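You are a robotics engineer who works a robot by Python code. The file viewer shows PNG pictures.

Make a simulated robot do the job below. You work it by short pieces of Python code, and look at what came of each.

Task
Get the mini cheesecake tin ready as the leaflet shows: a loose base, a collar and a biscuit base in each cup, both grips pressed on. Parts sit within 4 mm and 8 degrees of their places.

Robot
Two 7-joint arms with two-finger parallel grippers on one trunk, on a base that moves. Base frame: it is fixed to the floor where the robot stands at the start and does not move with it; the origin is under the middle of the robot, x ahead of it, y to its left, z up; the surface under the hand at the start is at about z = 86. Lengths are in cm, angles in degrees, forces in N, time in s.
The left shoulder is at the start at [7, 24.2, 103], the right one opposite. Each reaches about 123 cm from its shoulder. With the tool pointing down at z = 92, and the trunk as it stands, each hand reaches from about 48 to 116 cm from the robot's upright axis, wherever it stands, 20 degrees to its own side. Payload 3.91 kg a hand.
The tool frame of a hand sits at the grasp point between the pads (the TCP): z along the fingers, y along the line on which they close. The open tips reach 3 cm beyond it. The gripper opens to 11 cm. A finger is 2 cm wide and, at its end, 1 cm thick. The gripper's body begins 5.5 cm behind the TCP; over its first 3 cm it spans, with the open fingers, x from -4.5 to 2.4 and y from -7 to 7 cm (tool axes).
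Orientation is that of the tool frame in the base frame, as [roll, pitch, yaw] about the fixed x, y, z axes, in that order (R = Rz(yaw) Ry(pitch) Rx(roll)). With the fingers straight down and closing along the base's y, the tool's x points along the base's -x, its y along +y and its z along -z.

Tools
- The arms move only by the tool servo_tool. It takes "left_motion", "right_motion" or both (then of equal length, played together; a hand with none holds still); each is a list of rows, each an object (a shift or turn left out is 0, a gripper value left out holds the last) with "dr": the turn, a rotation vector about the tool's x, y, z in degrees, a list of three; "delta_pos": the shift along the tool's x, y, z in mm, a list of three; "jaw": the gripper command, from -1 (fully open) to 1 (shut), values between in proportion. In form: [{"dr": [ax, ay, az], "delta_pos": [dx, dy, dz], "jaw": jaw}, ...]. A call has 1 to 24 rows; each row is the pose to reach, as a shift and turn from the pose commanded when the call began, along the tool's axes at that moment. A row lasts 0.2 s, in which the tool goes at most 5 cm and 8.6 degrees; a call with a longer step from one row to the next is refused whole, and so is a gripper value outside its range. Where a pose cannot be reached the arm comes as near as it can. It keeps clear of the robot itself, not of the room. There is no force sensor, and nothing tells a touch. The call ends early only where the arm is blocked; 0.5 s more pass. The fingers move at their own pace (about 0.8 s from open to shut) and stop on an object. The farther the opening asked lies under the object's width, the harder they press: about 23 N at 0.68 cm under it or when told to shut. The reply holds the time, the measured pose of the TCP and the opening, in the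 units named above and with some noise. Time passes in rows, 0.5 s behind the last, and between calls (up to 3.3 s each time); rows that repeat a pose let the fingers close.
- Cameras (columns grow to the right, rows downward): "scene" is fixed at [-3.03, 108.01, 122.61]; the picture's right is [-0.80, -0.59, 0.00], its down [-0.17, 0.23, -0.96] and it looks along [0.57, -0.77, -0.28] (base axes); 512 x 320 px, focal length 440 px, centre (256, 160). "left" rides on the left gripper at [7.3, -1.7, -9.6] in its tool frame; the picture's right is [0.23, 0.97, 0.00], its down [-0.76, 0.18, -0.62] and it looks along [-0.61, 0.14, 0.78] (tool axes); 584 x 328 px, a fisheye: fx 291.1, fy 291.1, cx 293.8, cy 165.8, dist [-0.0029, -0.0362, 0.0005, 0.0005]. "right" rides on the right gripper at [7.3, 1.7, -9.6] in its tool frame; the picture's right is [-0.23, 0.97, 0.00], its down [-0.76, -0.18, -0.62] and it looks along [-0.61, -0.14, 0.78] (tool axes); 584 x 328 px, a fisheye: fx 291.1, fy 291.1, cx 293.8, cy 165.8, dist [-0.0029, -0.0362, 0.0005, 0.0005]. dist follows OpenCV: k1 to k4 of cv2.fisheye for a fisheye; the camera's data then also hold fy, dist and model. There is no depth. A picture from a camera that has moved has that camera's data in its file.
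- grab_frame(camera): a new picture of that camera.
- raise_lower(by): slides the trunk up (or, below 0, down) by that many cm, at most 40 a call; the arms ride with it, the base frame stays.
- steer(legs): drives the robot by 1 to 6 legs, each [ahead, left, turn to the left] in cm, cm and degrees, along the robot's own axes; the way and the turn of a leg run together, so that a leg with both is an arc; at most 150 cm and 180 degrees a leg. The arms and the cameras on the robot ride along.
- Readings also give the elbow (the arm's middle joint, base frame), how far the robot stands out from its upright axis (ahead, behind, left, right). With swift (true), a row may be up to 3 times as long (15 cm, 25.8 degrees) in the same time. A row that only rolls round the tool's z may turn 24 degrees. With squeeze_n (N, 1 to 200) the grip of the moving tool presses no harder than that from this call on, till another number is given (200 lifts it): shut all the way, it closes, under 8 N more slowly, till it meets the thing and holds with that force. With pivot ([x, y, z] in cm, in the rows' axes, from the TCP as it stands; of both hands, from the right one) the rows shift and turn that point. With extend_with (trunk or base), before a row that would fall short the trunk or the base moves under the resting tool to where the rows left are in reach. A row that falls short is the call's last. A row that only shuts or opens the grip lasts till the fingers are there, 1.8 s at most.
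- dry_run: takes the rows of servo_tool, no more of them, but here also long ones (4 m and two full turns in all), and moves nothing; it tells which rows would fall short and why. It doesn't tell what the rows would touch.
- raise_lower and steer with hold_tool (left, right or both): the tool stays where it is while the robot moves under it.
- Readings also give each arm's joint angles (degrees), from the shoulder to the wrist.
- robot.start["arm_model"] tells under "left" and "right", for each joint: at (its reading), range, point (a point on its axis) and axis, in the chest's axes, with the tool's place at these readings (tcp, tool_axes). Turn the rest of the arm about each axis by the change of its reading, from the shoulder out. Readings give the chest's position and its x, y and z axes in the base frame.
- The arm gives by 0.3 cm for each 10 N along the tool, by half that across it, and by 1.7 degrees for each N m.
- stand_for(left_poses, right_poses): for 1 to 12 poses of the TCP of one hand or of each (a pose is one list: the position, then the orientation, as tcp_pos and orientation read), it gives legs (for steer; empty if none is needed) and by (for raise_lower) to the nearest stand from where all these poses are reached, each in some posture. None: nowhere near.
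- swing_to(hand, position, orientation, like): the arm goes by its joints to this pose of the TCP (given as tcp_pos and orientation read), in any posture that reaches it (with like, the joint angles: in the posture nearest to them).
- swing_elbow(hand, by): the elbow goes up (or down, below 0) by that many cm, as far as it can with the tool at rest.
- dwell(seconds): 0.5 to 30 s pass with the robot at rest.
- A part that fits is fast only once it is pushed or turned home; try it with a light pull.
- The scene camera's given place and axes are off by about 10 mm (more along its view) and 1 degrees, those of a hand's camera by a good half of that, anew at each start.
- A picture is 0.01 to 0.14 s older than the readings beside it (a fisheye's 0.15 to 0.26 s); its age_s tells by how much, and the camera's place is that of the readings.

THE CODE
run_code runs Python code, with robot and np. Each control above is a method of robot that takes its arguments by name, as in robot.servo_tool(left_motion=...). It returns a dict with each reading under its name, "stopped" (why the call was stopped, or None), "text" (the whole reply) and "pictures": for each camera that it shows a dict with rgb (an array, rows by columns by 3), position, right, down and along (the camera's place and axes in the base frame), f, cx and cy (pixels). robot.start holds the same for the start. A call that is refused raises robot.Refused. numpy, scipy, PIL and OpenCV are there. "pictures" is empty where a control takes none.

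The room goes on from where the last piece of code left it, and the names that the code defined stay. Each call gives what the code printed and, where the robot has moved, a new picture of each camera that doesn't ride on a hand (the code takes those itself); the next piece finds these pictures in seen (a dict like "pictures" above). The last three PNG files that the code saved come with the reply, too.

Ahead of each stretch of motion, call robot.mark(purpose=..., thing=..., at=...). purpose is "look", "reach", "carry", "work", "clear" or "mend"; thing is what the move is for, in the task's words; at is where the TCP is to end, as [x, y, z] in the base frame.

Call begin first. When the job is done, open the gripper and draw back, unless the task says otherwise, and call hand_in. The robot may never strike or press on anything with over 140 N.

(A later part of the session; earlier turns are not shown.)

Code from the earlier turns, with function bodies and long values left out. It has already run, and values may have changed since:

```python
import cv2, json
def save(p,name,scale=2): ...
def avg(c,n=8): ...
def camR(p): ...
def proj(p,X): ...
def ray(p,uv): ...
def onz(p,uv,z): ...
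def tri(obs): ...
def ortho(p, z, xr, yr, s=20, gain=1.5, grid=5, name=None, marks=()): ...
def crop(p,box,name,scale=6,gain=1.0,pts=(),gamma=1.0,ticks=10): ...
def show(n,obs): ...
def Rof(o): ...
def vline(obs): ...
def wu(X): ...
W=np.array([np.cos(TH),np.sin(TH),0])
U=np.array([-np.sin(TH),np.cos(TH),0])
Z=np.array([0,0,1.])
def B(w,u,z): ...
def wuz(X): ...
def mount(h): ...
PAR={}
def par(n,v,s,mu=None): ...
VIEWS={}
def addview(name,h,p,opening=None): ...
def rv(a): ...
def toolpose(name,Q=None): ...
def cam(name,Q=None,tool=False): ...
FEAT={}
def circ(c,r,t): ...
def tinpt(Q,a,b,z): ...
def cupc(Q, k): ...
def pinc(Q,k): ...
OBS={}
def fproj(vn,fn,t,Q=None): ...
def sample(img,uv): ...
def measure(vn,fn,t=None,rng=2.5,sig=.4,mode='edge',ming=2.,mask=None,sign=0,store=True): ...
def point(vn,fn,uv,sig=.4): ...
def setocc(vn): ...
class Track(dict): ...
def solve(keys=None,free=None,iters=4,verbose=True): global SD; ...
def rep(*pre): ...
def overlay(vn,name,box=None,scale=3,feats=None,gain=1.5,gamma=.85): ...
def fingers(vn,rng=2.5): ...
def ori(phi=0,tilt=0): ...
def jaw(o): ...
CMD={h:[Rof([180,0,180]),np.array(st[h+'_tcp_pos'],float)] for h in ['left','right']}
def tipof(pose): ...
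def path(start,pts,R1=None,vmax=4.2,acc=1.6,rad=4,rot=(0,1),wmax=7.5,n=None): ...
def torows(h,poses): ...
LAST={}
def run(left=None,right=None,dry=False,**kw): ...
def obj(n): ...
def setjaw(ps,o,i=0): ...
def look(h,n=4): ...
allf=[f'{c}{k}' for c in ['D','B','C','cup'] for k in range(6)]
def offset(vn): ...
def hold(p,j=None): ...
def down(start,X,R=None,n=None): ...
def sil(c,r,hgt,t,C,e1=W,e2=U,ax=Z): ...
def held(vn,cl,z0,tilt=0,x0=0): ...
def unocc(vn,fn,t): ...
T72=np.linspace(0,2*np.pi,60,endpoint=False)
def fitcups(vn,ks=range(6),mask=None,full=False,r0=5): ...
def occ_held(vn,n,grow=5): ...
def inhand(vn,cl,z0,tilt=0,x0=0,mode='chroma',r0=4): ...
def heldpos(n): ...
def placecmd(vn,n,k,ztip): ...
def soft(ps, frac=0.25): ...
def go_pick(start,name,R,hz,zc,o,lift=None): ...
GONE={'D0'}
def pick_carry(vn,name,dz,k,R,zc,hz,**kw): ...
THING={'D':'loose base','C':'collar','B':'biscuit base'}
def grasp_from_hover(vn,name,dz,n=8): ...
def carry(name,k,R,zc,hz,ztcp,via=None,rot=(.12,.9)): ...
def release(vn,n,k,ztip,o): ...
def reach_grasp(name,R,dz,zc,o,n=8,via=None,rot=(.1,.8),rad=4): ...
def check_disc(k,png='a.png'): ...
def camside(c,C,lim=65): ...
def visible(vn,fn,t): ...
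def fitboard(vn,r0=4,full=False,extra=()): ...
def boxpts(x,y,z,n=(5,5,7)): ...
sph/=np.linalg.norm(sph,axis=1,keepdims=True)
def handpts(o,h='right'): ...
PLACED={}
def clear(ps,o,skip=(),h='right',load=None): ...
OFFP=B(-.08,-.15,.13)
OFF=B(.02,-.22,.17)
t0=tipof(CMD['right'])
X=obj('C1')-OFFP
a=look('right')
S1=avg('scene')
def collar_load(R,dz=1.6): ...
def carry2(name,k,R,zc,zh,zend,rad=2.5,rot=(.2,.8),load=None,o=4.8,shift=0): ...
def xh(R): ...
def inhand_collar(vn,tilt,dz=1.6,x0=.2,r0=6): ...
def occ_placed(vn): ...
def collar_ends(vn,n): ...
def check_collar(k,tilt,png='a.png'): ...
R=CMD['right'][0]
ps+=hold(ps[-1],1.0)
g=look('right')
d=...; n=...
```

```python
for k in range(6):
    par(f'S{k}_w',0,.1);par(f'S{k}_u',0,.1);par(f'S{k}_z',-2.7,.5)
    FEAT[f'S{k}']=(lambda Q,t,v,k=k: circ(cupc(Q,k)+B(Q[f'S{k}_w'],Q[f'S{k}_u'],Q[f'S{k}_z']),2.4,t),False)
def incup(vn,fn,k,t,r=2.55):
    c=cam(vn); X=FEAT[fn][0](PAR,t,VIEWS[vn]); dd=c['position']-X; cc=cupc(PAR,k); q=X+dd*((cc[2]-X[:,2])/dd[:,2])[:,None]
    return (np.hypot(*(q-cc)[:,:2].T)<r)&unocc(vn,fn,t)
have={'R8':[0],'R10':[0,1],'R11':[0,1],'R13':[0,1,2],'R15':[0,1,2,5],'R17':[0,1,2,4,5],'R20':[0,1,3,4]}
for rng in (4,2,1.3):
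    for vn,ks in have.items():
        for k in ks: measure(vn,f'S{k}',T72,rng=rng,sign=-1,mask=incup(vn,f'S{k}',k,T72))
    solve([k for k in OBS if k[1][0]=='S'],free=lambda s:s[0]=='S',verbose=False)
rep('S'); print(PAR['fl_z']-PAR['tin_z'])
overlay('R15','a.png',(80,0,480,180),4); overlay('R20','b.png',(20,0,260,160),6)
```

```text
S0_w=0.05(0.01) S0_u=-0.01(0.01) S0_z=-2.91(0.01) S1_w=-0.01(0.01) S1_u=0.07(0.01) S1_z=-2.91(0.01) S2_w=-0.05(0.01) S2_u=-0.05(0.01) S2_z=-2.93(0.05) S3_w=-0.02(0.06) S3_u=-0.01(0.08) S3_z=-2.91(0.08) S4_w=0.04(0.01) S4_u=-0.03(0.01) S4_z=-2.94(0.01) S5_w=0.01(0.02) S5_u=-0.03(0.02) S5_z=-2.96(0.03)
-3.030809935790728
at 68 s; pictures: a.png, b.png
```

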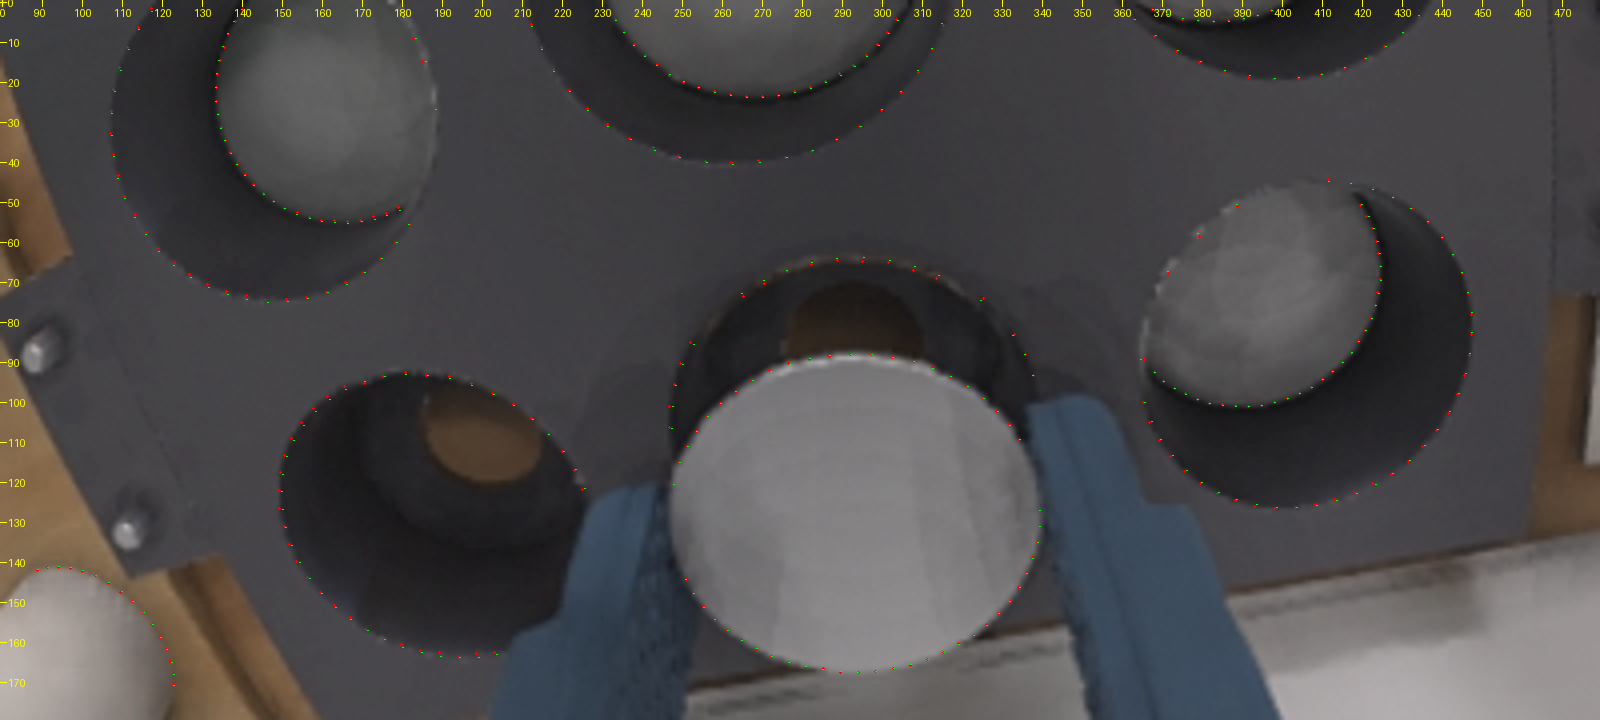

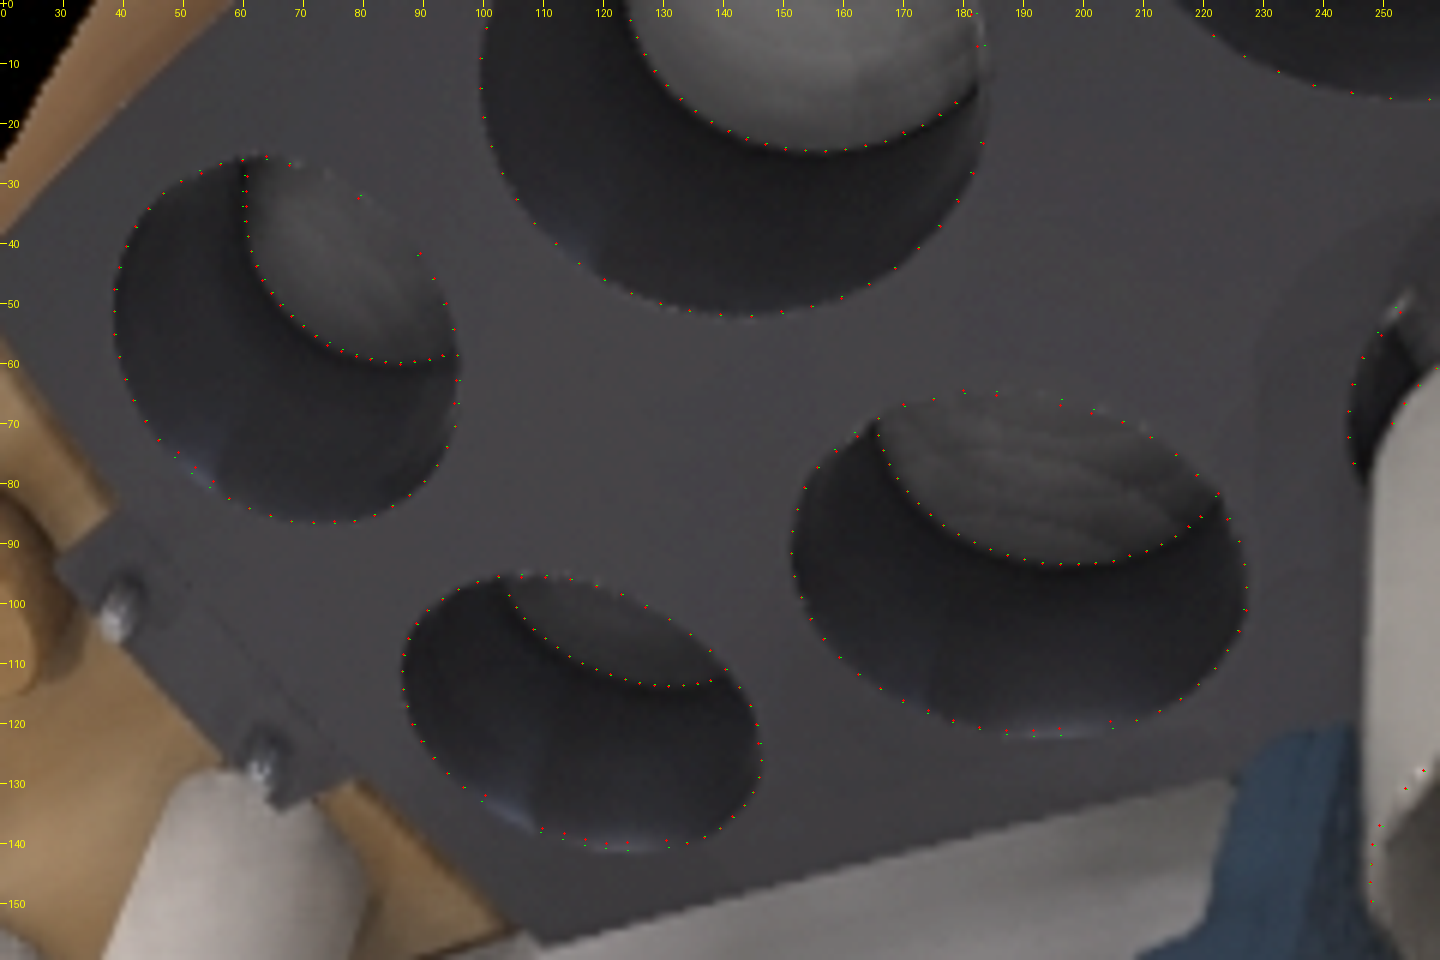

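```python
def set_collar(vn,n,k):
    top,bot=collar_ends(vn,n); cc=cupc(PAR,k); dx=cc-(.3*top+.7*bot); dx[2]=cc[2]-2.92+.06-bot[2]
    print('correction',wuz(dx).round(2)); t0=tipof(CMD['right'])
    ps=path(CMD['right'],[t0+np.r_[dx[:2],-.8],t0+dx],vmax=1.6,acc=.9,rad=.5); ps+=hold(ps[-1])+hold(ps[-1],jaw(5.7))
    run(right=ps); PLACED[f'P{k}']=cc+Z*2.05
def reach_collar(name,R,zc=94.5,o=5.9):
    t0=tipof(CMD['right']); X=obj(name)-OFFP-xh(R)*.2
    ps=path(CMD['right'],[[t0[0],t0[1],zc],[X[0],X[1],zc],X-Z*1.55],R,rot=(.15,.8),vmax=4.2,acc=1.3,rad=2.3)
    ps=setjaw(ps,o,3); ps+=hold(ps[-1],1.0); dense=[]
    for p,q in zip(ps[:-1],ps[1:]): dense+=[p,[p[0],(p[1]+q[1])/2]]
    clear(dense,o)
    robot.mark(purpose='reach',thing='collar',at=(obj(name)-Z*1.55-3*R[:,2]).tolist())
    run(right=ps,squeeze_n=8); GONE.add(name)
set_collar(d,n,5)
OFFP=B(-.06,-.13,.08); OFF=B(-.06,-.2,.22)
R=ori(0,14); reach_collar('C0',R)
g=look('right'); overlay(g,'b.png',(30,0,584,240),3,feats=allf)
```

```text
correction [ 0.06 -0.01 -4.  ]
right rows 7 tip [75.28 19.53 89.63] err [-0.14 -0.05  0.1 ] [-0.19  0.3   0.14] open 5.65 q [102.6, -7.6, -93.5, 86.3, -95.2, 82.0, -100.6] elbow [59.02, -13.3, 114.27]
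{'wall': (2.16, 18), 'leaflet': (1.87, 0), 'C0': (0.48, 20), 'P5': (0.54, 0)}
right rows 13 tip [77.19 -6.12 90.  ] err [-0.12  0.12  0.03] [-0.19  0.2   0.05] open 4.78 q [101.2, 16.4, -93.6, 98.3, -92.5, 82.4, -113.1] elbow [59.2, -35.97, 113.23]
R21 cam-tool minus cmd [-0.05 -0.09  0.02] [-0.18  0.14  0.1 ] minus reading [ 0.07 -0.21 -0.02]
at 75 s; pictures: scene, b.png
```

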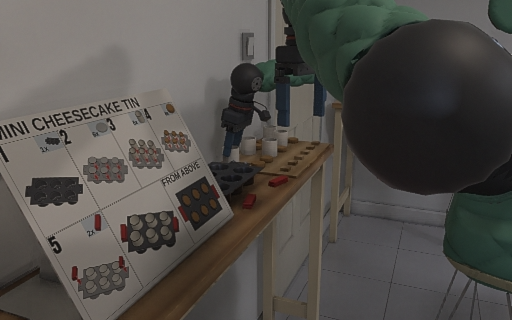

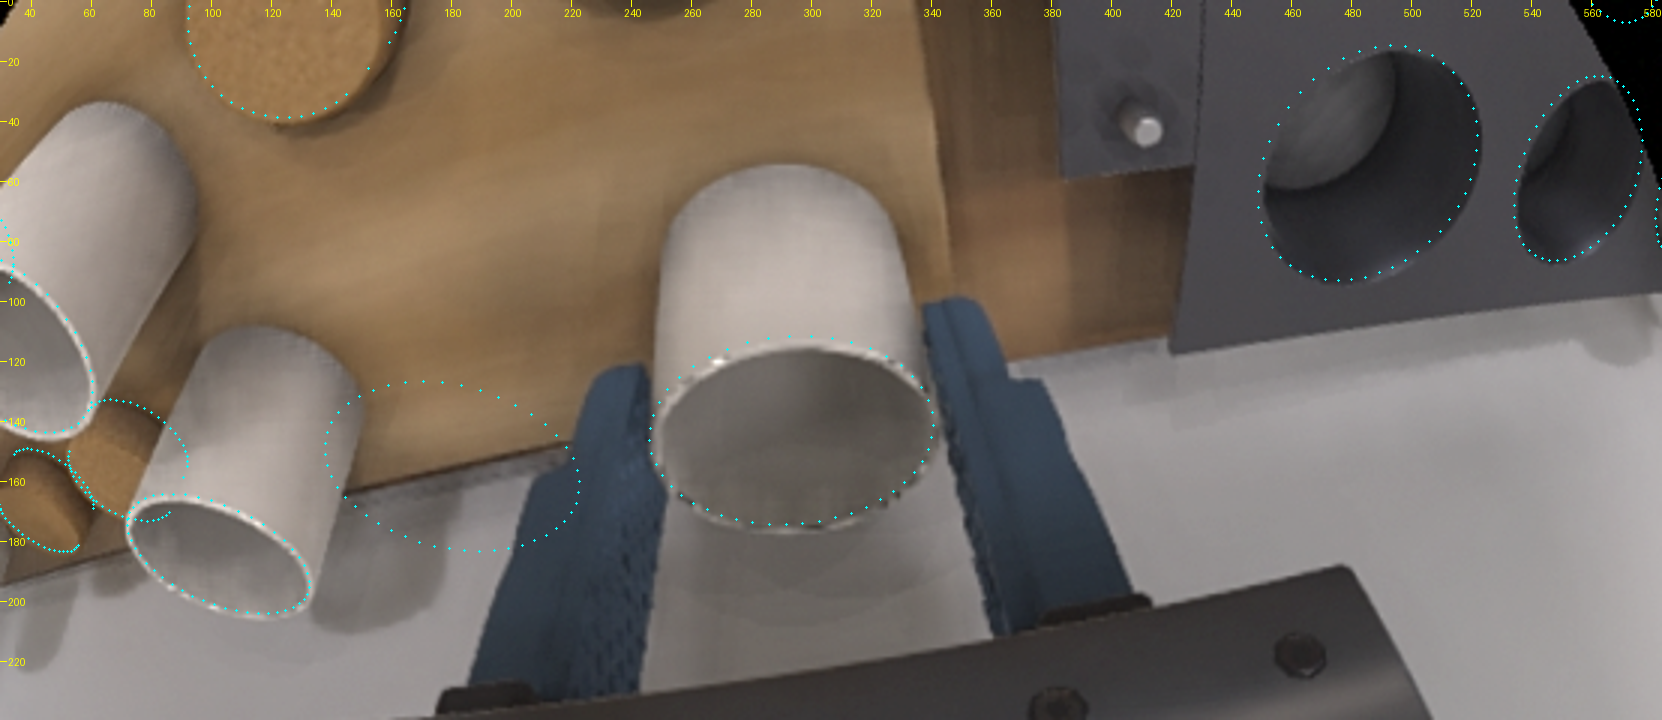

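```python
carry2('C0',4,R,95.8,93.8,90,load=collar_load(R),shift=W*.2); d,n=check_collar(4,14)
```

```text
{'wall': (2.09, 0), 'P5': (2.21, 20)}
right rows 11 tip [75.25 12.53 93.58] err [-0.19  0.03  0.06] [-0.29  0.1   0.03] open 4.76 q [104.0, -0.9, -91.3, 89.2, -89.7, 84.8, -105.0] elbow [59.43, -19.55, 115.96]
R22 cam-tool minus cmd [0.08 0.05 0.02] [-0.16  0.14  0.21] minus reading [ 0.27  0.02 -0.04]
HR22_x=-0.33(0.01) HR22_y=0.00(0.01) HR22_z=1.31(0.02) HR22_a=-0.02(0.14) HR22_b=0.07(0.10)
top-cup [0.16 0.03 6.01] bottom-cup [0.14 0.01 1.03] off [-0.02 -0.18 -0.04]
at 77 s; pictures: scene, a.png
```

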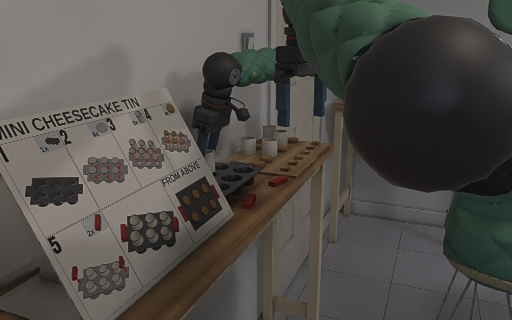

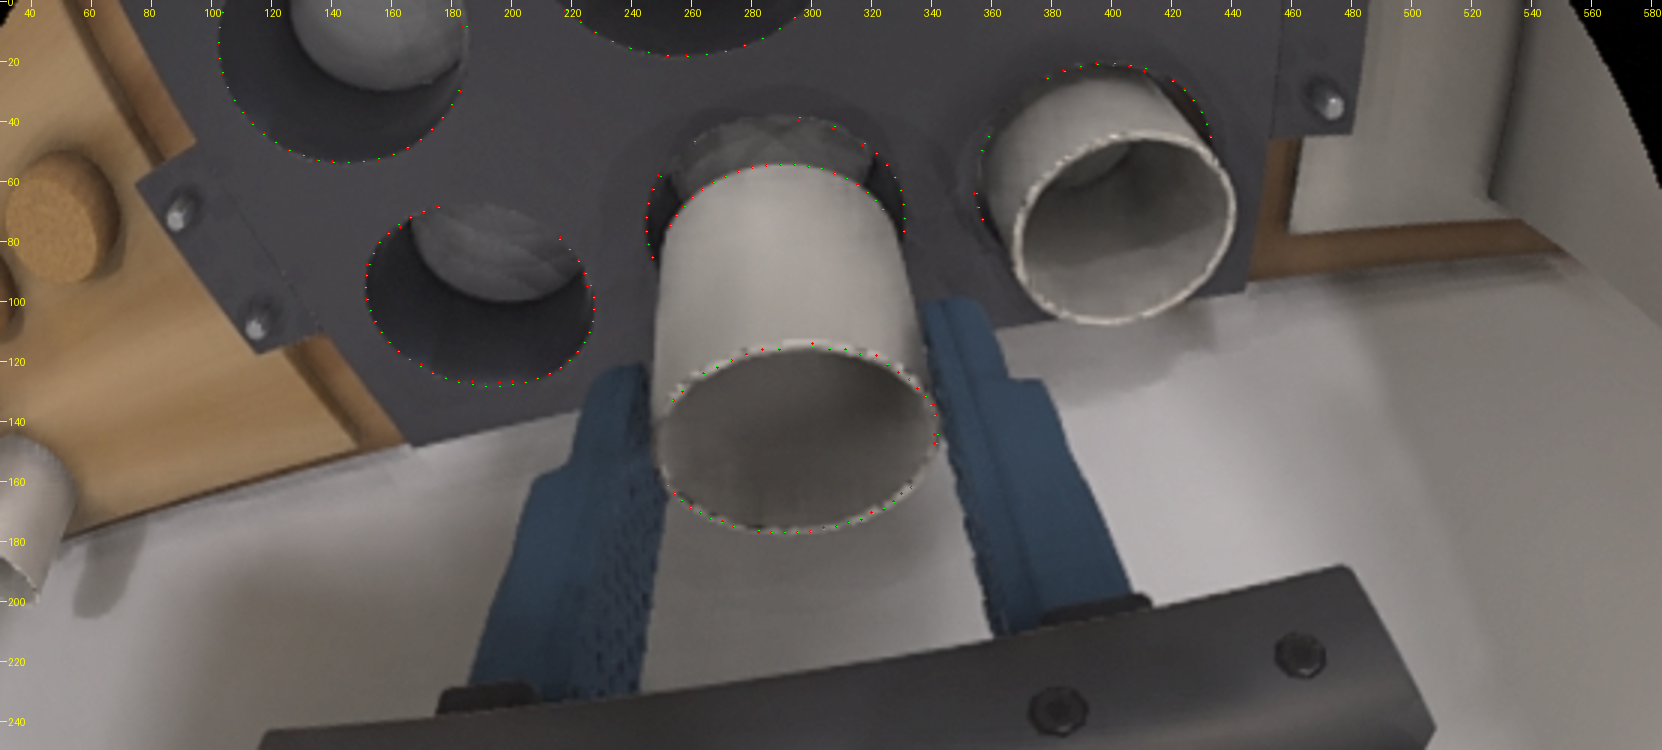

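```python
for k in range(6):
    par(f'P{k}_w',0,.2);par(f'P{k}_u',0,.2);par(f'P{k}_z',2.05,.3)
    FEAT[f'P{k}']=(lambda Q,t,v,k=k: circ(cupc(Q,k)+B(Q[f'P{k}_w'],Q[f'P{k}_u'],Q[f'P{k}_z']),Q['C_r'],t),False)
def fitplaced(vn,ks,occ=None):
    v=VIEWS[vn]; keep=v['occ']; setocc(vn)
    if occ is not None: v['occ']|=occ
    for rng in (4,2,1.3):
        for k in ks: measure(vn,f'P{k}',T72,rng=rng,mode='ridge',mask=unocc(vn,f'P{k}',T72),sig=.5)
        solve([k for k in OBS if k[1][0]=='P'],free=lambda s:s[0]=='P',verbose=False)
    v['occ']=keep; rep(*[f'P{k}' for k in ks])
fitplaced(d,[5])
def reach_collar(name,R,zc=94.5,o=5.9,dz=1.4):
    t0=tipof(CMD['right']); X=obj(name)-OFFP-xh(R)*R[2,0]*-.8
    ps=path(CMD['right'],[[t0[0],t0[1],zc],[X[0],X[1],zc],X-Z*dz],R,rot=(.15,.8),vmax=4.2,acc=1.3,rad=2.3)
    ps=setjaw(ps,o,3); ps+=hold(ps[-1],1.0); dense=[]
    for p,q in zip(ps[:-1],ps[1:]): dense+=[p,[p[0],(p[1]+q[1])/2]]
    clear(dense,o)
    robot.mark(purpose='reach',thing='collar',at=(obj(name)-Z*dz-3*R[:,2]).tolist())
    run(right=ps,squeeze_n=8); GONE.add(name)
set_collar(d,n,4)
OFF=B(-.04,-.19,.1)
R=ori(0,14); reach_collar('C2',R)
g=look('right'); overlay(g,'b.png',(30,0,584,240),2,feats=allf)
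if 4.4<LAST['right_opening']<4.9:
    carry2('C2',3,R,95.8,93.8,90,load=collar_load(R),shift=W*.1); d,n=check_collar(3,14); fitplaced(d,[4,5])
```

```text
P5_w=0.07(0.02) P5_u=-0.07(0.01) P5_z=2.06(0.03)
correction [-0.15 -0.01 -3.89]
right rows 7 tip [75.11 12.52 89.69] err [-0.21  0.    0.22] [-0.29  0.2   0.03] open 5.64 q [102.1, -0.8, -93.1, 90.3, -91.7, 83.1, -103.9] elbow [59.86, -20.08, 114.32]
{'wall': (2.2, 20), 'C2': (0.49, 22), 'B4': (2.02, 24), 'P5': (0.59, 1), 'P4': (0.55, 1)}
right rows 14 tip [ 77.13 -18.93  90.15] err [-0.08 -0.06  0.2 ] [0.  0.3 0. ] open 4.75 q [100.7, 27.9, -93.5, 101.6, -92.5, 82.1, -121.2] elbow [55.6, -46.22, 111.83]
R23 cam-tool minus cmd [-0.02 -0.15  0.29] [-0.    0.21  0.05] minus reading [ 0.06 -0.09  0.09]
{'wall': (2.13, 0), 'C3': (2.42, 2), 'B4': (1.9, 0), 'P4': (2.2, 20)}
right rows 12 tip [75.09  5.54 93.7 ] err [-0.17  0.07 -0.02] [-0.19 -0.    0.05] open 4.77 q [104.1, 6.1, -91.6, 94.6, -89.9, 84.5, -106.5] elbow [59.48, -26.31, 115.71]
R24 cam-tool minus cmd [-0.09 -0.02 -0.  ] [-0.19  0.06 -0.06] minus reading [ 0.08 -0.09  0.02]
HR24_x=-0.19(0.01) HR24_y=0.00(0.01) HR24_z=1.72(0.02) HR24_a=-0.11(0.15) HR24_b=0.04(0.11)
top-cup [-0.01  0.02  5.8 ] bottom-cup [-0.02  0.01  0.82] off [-0.03 -0.18  0.07]
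P4_w=0.02(0.02) P4_u=-0.07(0.01) P4_z=1.90(0.03) P5_w=0.10(0.01) P5_u=-0.04(0.01) P5_z=1.98(0.02)
at 86 s; pictures: scene, b.png, a.png
```

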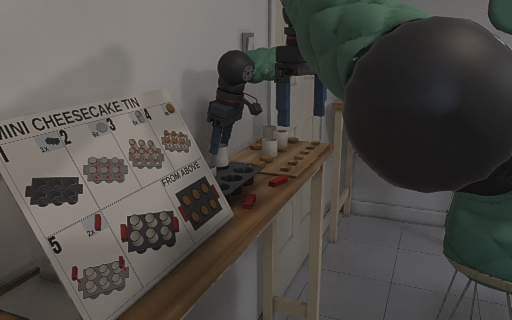

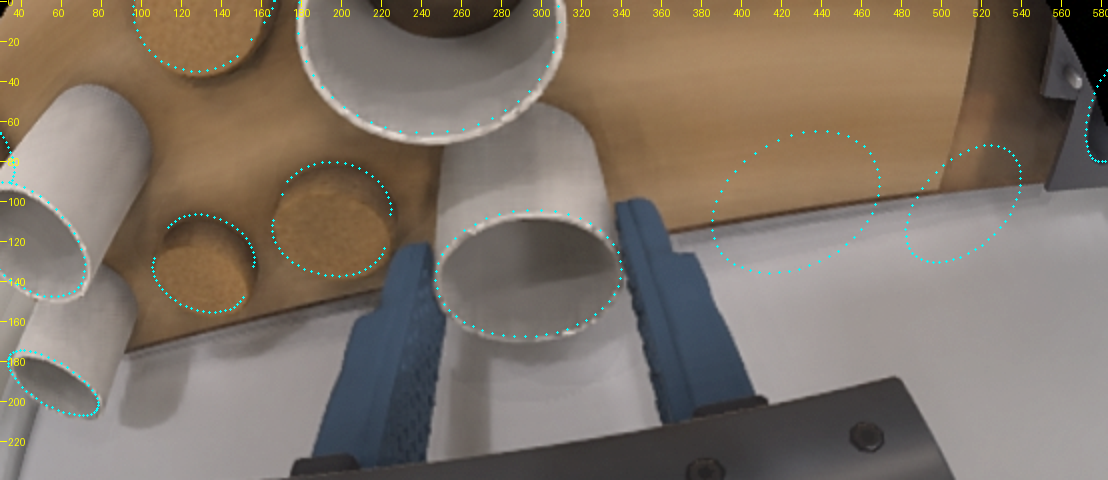

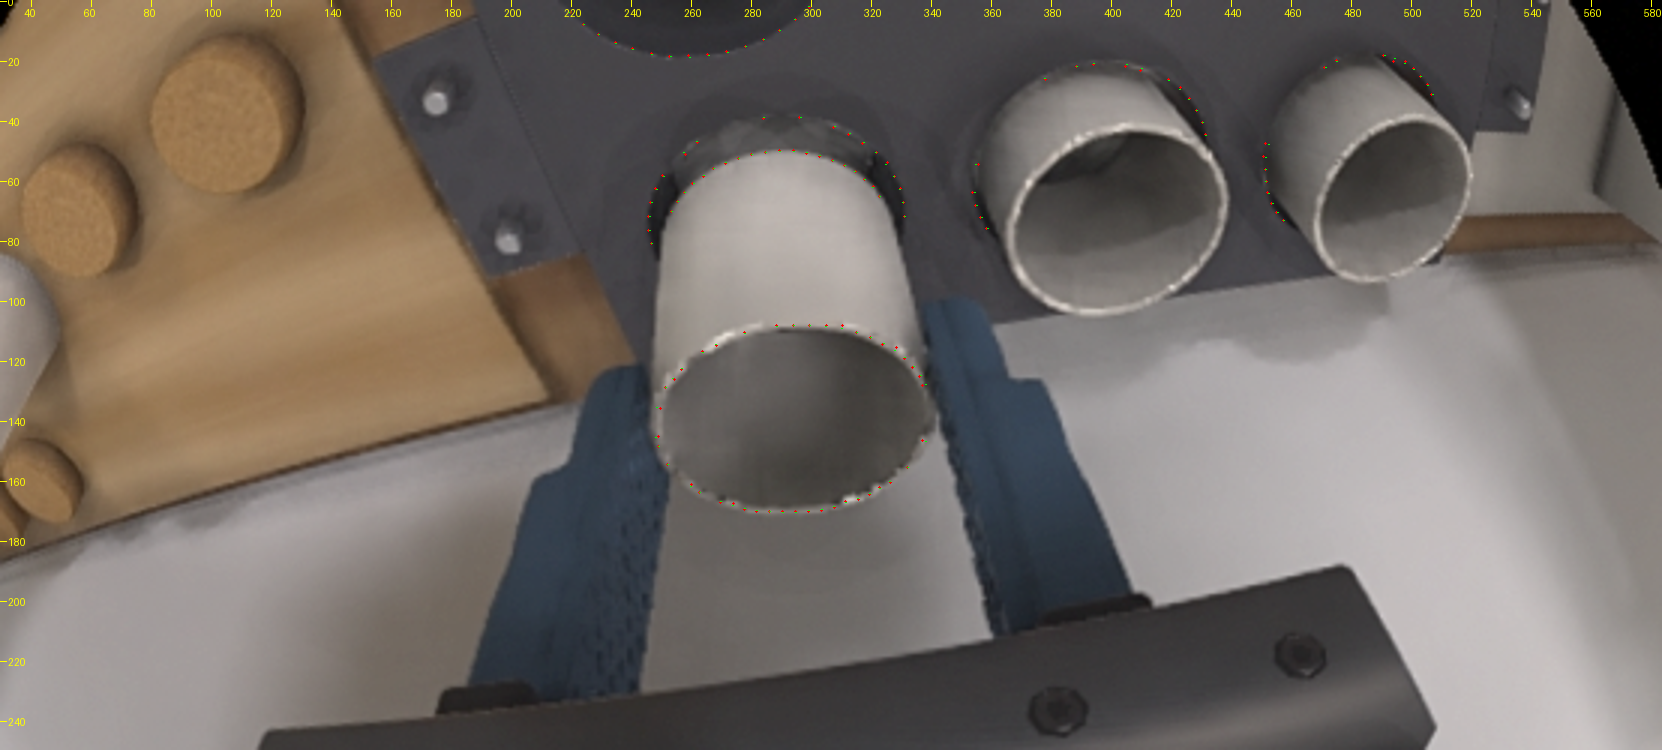

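```python
set_collar(d,n,3)
OFFP=B(-.06,-.14,.13)
reach_collar('C3',R,dz=1.45)
g=look('right'); overlay(g,'b.png',(30,0,584,240),2,feats=allf)
if 4.4<LAST['right_opening']<4.9:
    carry2('C3',2,R,96,93.8,90,load=collar_load(R),shift=W*.1); d,n=check_collar(2,14)
```

```text
correction [ 0.02 -0.01 -3.68]
right rows 7 tip [75.11  5.53 90.02] err [ 0.11  0.02 -0.08] [-0.19  0.1   0.05] open 5.67 q [102.0, 6.0, -93.3, 95.1, -92.1, 82.8, -105.7] elbow [60.01, -26.14, 114.09]
{'C3': (0.5, 18), 'B1': (2.13, 20), 'B2': (1.9, 21), 'P4': (0.59, 0), 'P3': (0.54, 0)}
right rows 12 tip [ 70.15 -19.21  90.05] err [0.04 0.06 0.15] [-0.1  -0.    0.18] open 4.72 q [101.4, 32.0, -93.3, 111.6, -93.0, 82.7, -115.4] elbow [53.75, -49.83, 112.4]
R25 cam-tool minus cmd [0.13 0.   0.22] [-0.03 -0.08  0.05] minus reading [ 0.1  -0.05  0.07]
{'leaflet': (1.84, 29), 'B2': (1.98, 0), 'P5': (2.1, 30), 'P4': (2.24, 20), 'P3': (1.94, 17)}
right rows 16 tip [68.2  19.55 93.7 ] err [-0.12 -0.02  0.08] [-0.1  -0.    0.18] open 4.72 q [105.8, -6.0, -90.8, 93.1, -88.8, 84.9, -95.9] elbow [58.25, -15.05, 117.79]
R26 cam-tool minus cmd [-0.01 -0.09  0.  ] [-0.07 -0.07  0.13] minus reading [ 0.1  -0.07 -0.08]
HR26_x=-0.17(0.01) HR26_y=0.02(0.01) HR26_z=1.56(0.01) HR26_a=0.02(0.14) HR26_b=0.21(0.10)
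top-cup [ 0.01 -0.06  5.95] bottom-cup [-0.   -0.07  0.98] off [ 0.06 -0.27  0.07]
at 96 s; pictures: scene, b.png, a.png
```

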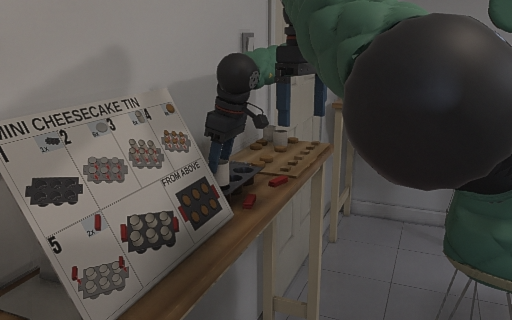

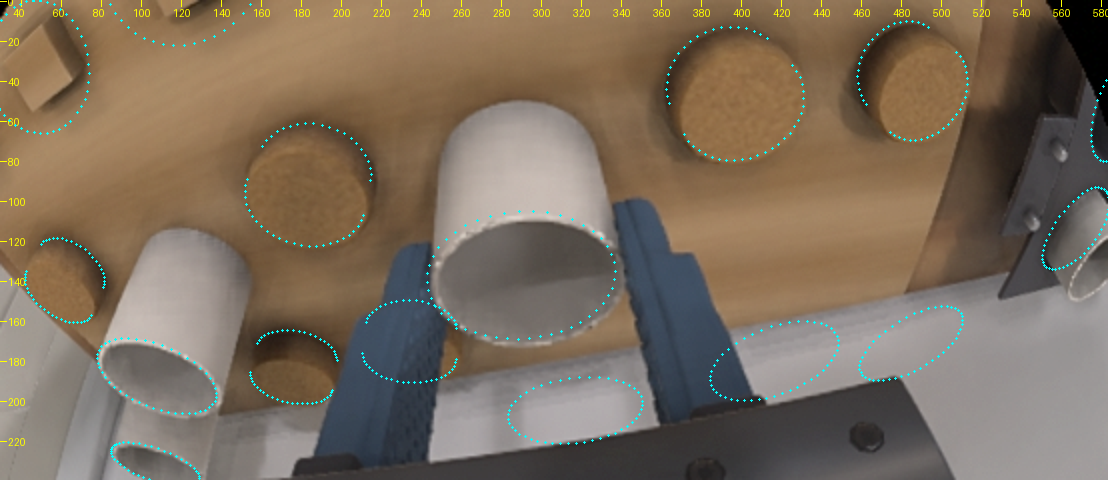

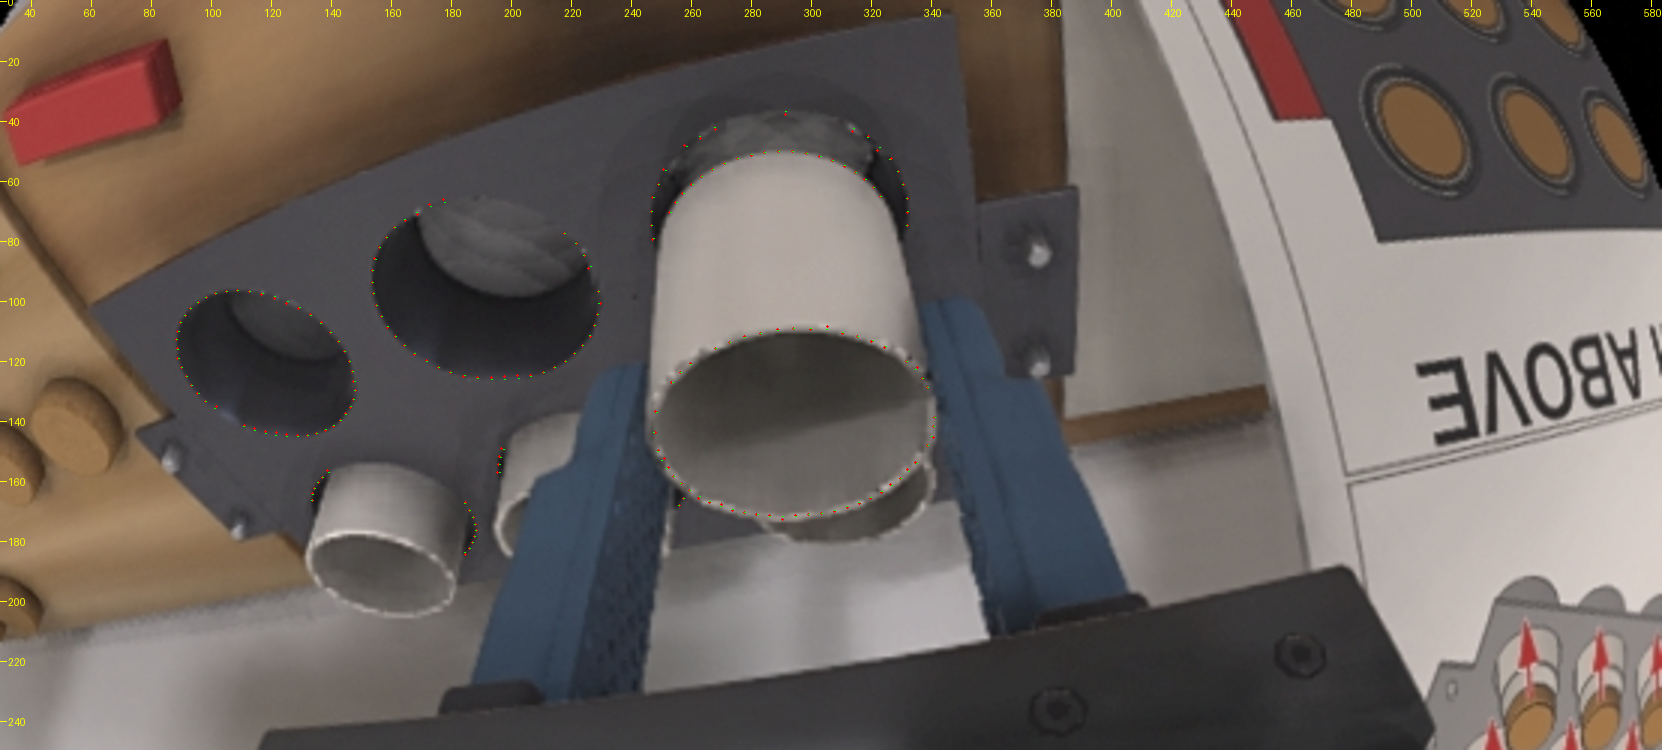

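```python
set_collar(d,n,2)
OFFP=B(-.03,-.14,.13); OFF=B(.02,-.22,.08)
reach_collar('C4',R,dz=1.45)
g=look('right'); overlay(g,'b.png',(30,0,584,240),2,feats=allf)
if 4.4<LAST['right_opening']<4.9:
    carry2('C4',1,R,96,93.8,90,load=collar_load(R),shift=W*.15); d,n=check_collar(1,14); fitplaced(d,[2])
```

```text
correction [-0.    0.07 -3.84]
right rows 7 tip [68.2  19.62 89.86] err [-0.11  0.01  0.02] [-0.19  0.1   0.05] open 5.68 q [103.8, -6.2, -93.0, 93.9, -90.9, 83.1, -94.9] elbow [58.9, -14.97, 115.29]
{'leaflet': (1.8, 0), 'C4': (0.47, 32), 'B2': (2.34, 35), 'B3': (1.97, 34), 'P2': (0.51, 0)}
right rows 19 tip [ 70.96 -32.08  90.05] err [-0.07 -0.18  0.16] [-0.19 -0.1   0.15] open 4.68 q [101.8, 42.9, -94.5, 110.6, -92.2, 81.5, -127.5] elbow [48.37, -58.44, 111.43]
R27 cam-tool minus cmd [-0.05 -0.04  0.21] [-0.09 -0.12  0.18] minus reading [0.02 0.15 0.04]
{'B3': (2.26, 0), 'B5': (1.94, 0), 'P4': (2.05, 32), 'P3': (2.13, 23), 'P2': (2.2, 28)}
right rows 17 tip [68.15 12.6  93.72] err [-0.09 -0.    0.2 ] [-0.19 -0.1   0.15] open 4.68 q [106.2, 1.1, -91.5, 99.2, -88.7, 84.3, -97.0] elbow [59.14, -21.59, 117.8]
R28 cam-tool minus cmd [-0.17  0.03  0.13] [-0.03 -0.01  0.13] minus reading [-0.08  0.04 -0.07]
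HR28_x=-0.22(0.01) HR28_y=0.00(0.01) HR28_z=1.55(0.02) HR28_a=-0.18(0.15) HR28_b=-0.17(0.11)
top-cup [-0.07 -0.02  6.02] bottom-cup [-0.05 -0.02  1.05] off [-0.06 -0.24  0.09]
P2_w=-0.10(0.02) P2_u=-0.02(0.01) P2_z=2.09(0.03)
at 107 s; pictures: scene, b.png, a.png
```

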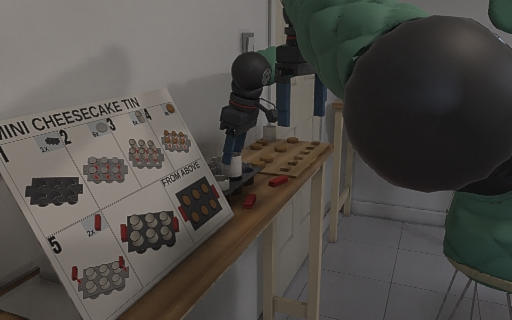

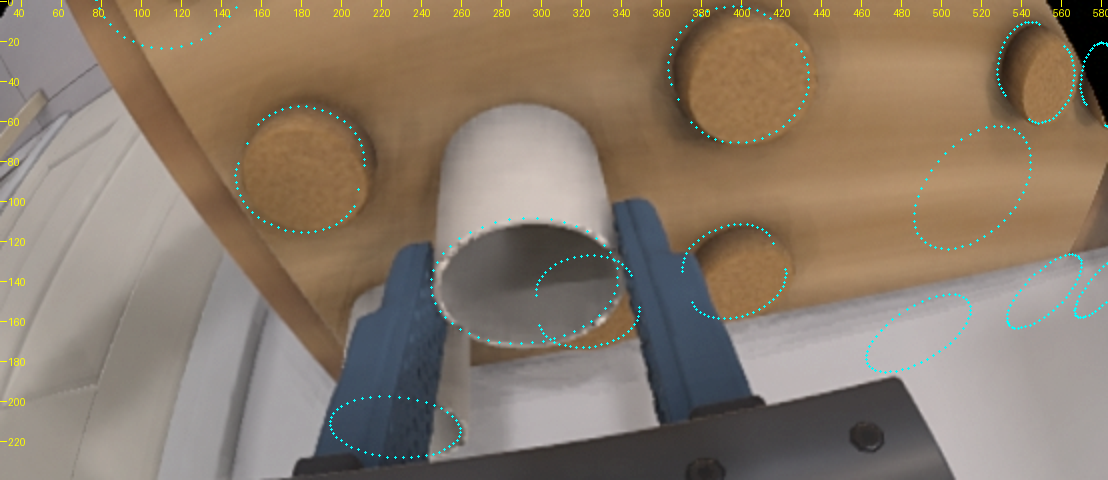

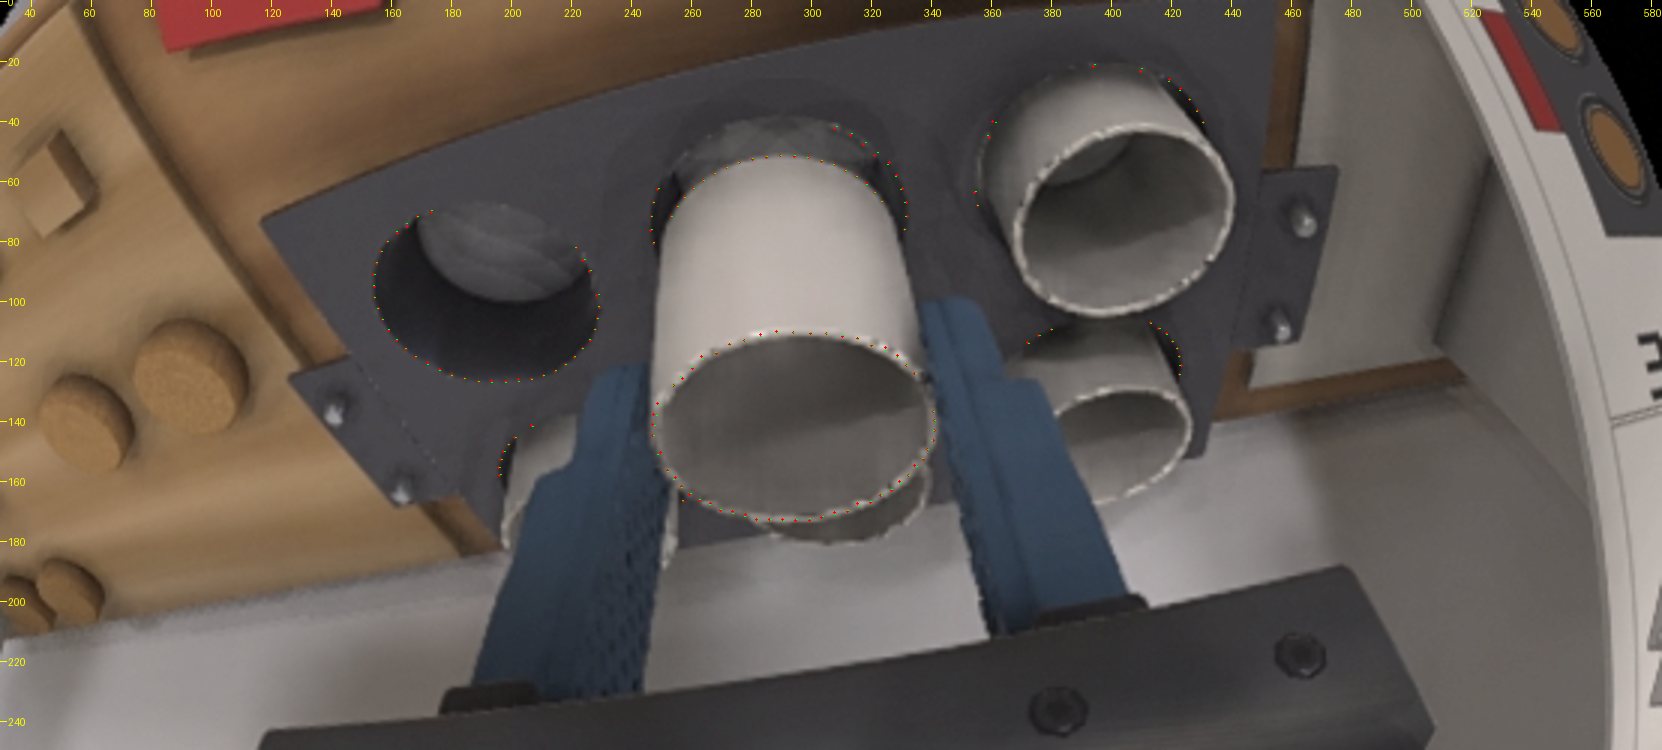

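```python
set_collar(d,n,1)
reach_collar('C5',R,dz=1.45)
g=look('right'); overlay(g,'b.png',(30,0,584,240),2,feats=allf)
if 4.4<LAST['right_opening']<4.9:
    carry2('C5',0,R,96,93.8,90,load=collar_load(R),shift=W*.15); d,n=check_collar(0,14); fitplaced(d,[1,2])
```

```text
correction [ 0.05  0.02 -3.91]
right rows 7 tip [68.2  12.61 89.81] err [-0.08 -0.    0.14] [-0.1  -0.1   0.18] open 5.66 q [104.1, 0.9, -93.6, 99.9, -91.2, 82.6, -96.1] elbow [59.51, -21.24, 116.16]
{'wall': (2.33, 35), 'C5': (0.47, 32), 'B5': (2.46, 35), 'P2': (0.57, 0), 'P1': (0.53, 0)}
right rows 19 tip [ 76.94 -38.11  90.05] err [-0.32 -0.05  0.04] [-0.   0.4  0.1] open 4.77 q [100.7, 42.6, -94.9, 100.8, -91.4, 80.4, -137.0] elbow [48.63, -58.47, 110.72]
R29 cam-tool minus cmd [-0.13 -0.01 -0.  ] [-0.02  0.25  0.18] minus reading [ 0.19  0.03 -0.05]
{'wall': (2.26, 2), 'P3': (2.02, 27), 'P1': (2.2, 28)}
right rows 17 tip [68.1   5.61 93.72] err [-0.14  0.08  0.16] [-0.1   0.   -0.02] open 4.74 q [105.9, 8.2, -91.8, 104.0, -88.9, 84.2, -99.2] elbow [58.96, -28.09, 117.6]
R30 cam-tool minus cmd [0.16 0.11 0.18] [-0.06 -0.09  0.1 ] minus reading [0.3  0.04 0.02]
HR30_x=-0.56(0.01) HR30_y=-0.01(0.01) HR30_z=1.48(0.02) HR30_a=-0.29(0.14) HR30_b=-0.11(0.10)
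top-cup [0.39 0.11 6.24] bottom-cup [0.4  0.13 1.27] off [ 0.09 -0.1   0.16]
P1_w=0.11(0.02) P1_u=0.12(0.01) P1_z=2.00(0.03) P2_w=-0.05(0.01) P2_u=-0.00(0.01) P2_z=2.03(0.02)
at 117 s; pictures: scene, b.png, a.png
```

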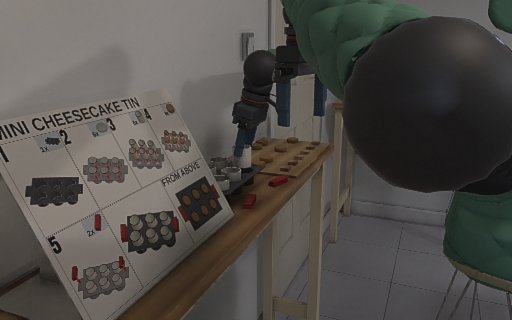

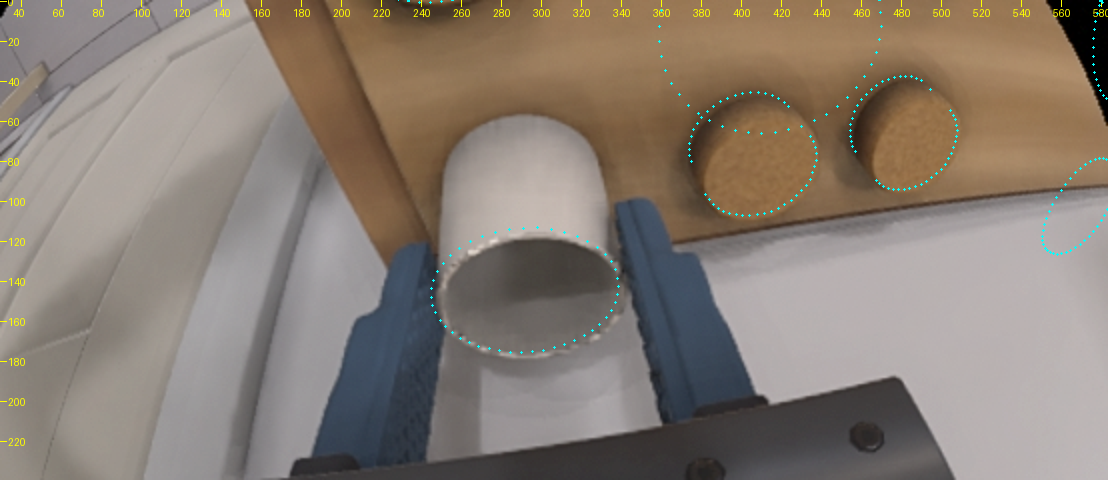

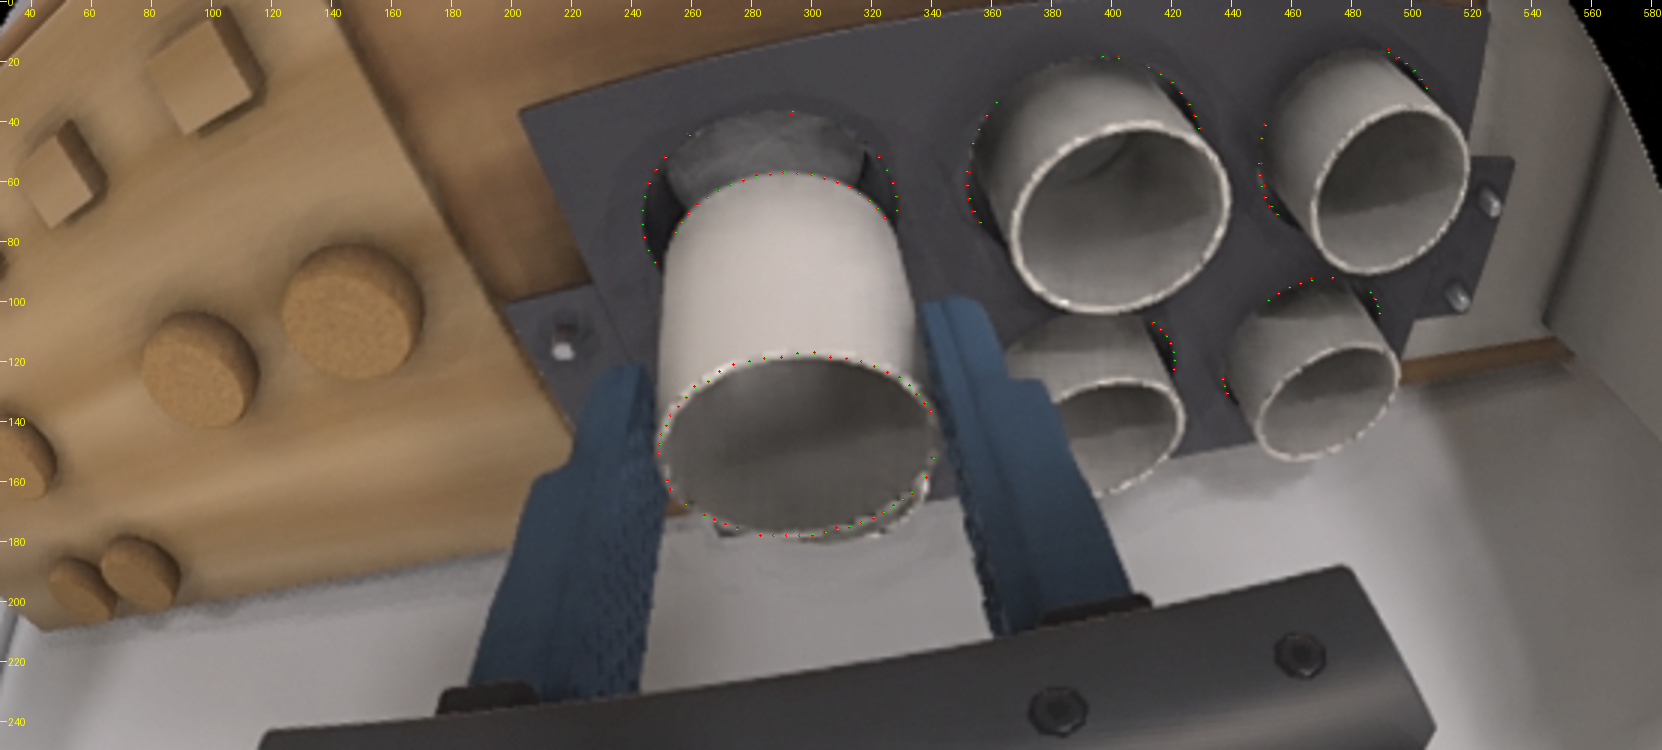

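```python
set_collar(d,n,0)
OFFP=B(-.03,-.14,.13)
def reach_biscuit(name,R,zc=93.5,o=4.9,dz=.62):
    t0=tipof(CMD['right']); X=obj(name)-OFFP
    ps=path(CMD['right'],[[t0[0],t0[1],zc],[X[0],X[1],zc],X-Z*dz],R,rot=(.15,.8),vmax=4.2,acc=1.3,rad=2.1)
    ps=setjaw(ps,o,3); ps+=hold(ps[-1],1.0); dense=[]
    for p,q in zip(ps[:-1],ps[1:]): dense+=[p,[p[0],(p[1]+q[1])/2]]
    clear(dense[4:],o)
    robot.mark(purpose='reach',thing='biscuit base',at=(obj(name)-Z*dz-3*R[:,2]).tolist())
    run(right=ps,squeeze_n=6); GONE.add(name)
R=ori(0,0); reach_biscuit('B0',R,zc=94)
g=look('right'); overlay(g,'b.png',(130,20,584,240),3,feats=['B0','B1'])
S1=avg('scene'); crop(S1,(200,110,310,200),'c.png',10,gain=1.7)
```

```text
correction [-0.4  -0.12 -4.13]
right rows 7 tip [67.71  5.49 89.59] err [-0.07 -0.02  0.13] [-0.19  0.1  -0.05] open 5.65 q [104.1, 8.2, -94.4, 105.5, -91.4, 81.9, -97.7] elbow [59.61, -28.42, 115.75]
{'B0': (0.47, 10), 'B1': (0.9, 13)}
right rows 10 tip [68.46 -6.07 87.28] err [-0.18 -0.17  0.1 ] [-0.2  0.  -0.1] open 3.99 q [99.8, 17.9, -93.8, 103.6, -81.5, 87.0, -110.2] elbow [58.7, -37.48, 111.84]
R31 cam-tool minus cmd [-0.05 -0.03  0.07] [-0.2   0.09 -0.04] minus reading [ 0.13  0.14 -0.04]
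at 122 s; pictures: scene, b.png, c.png
```

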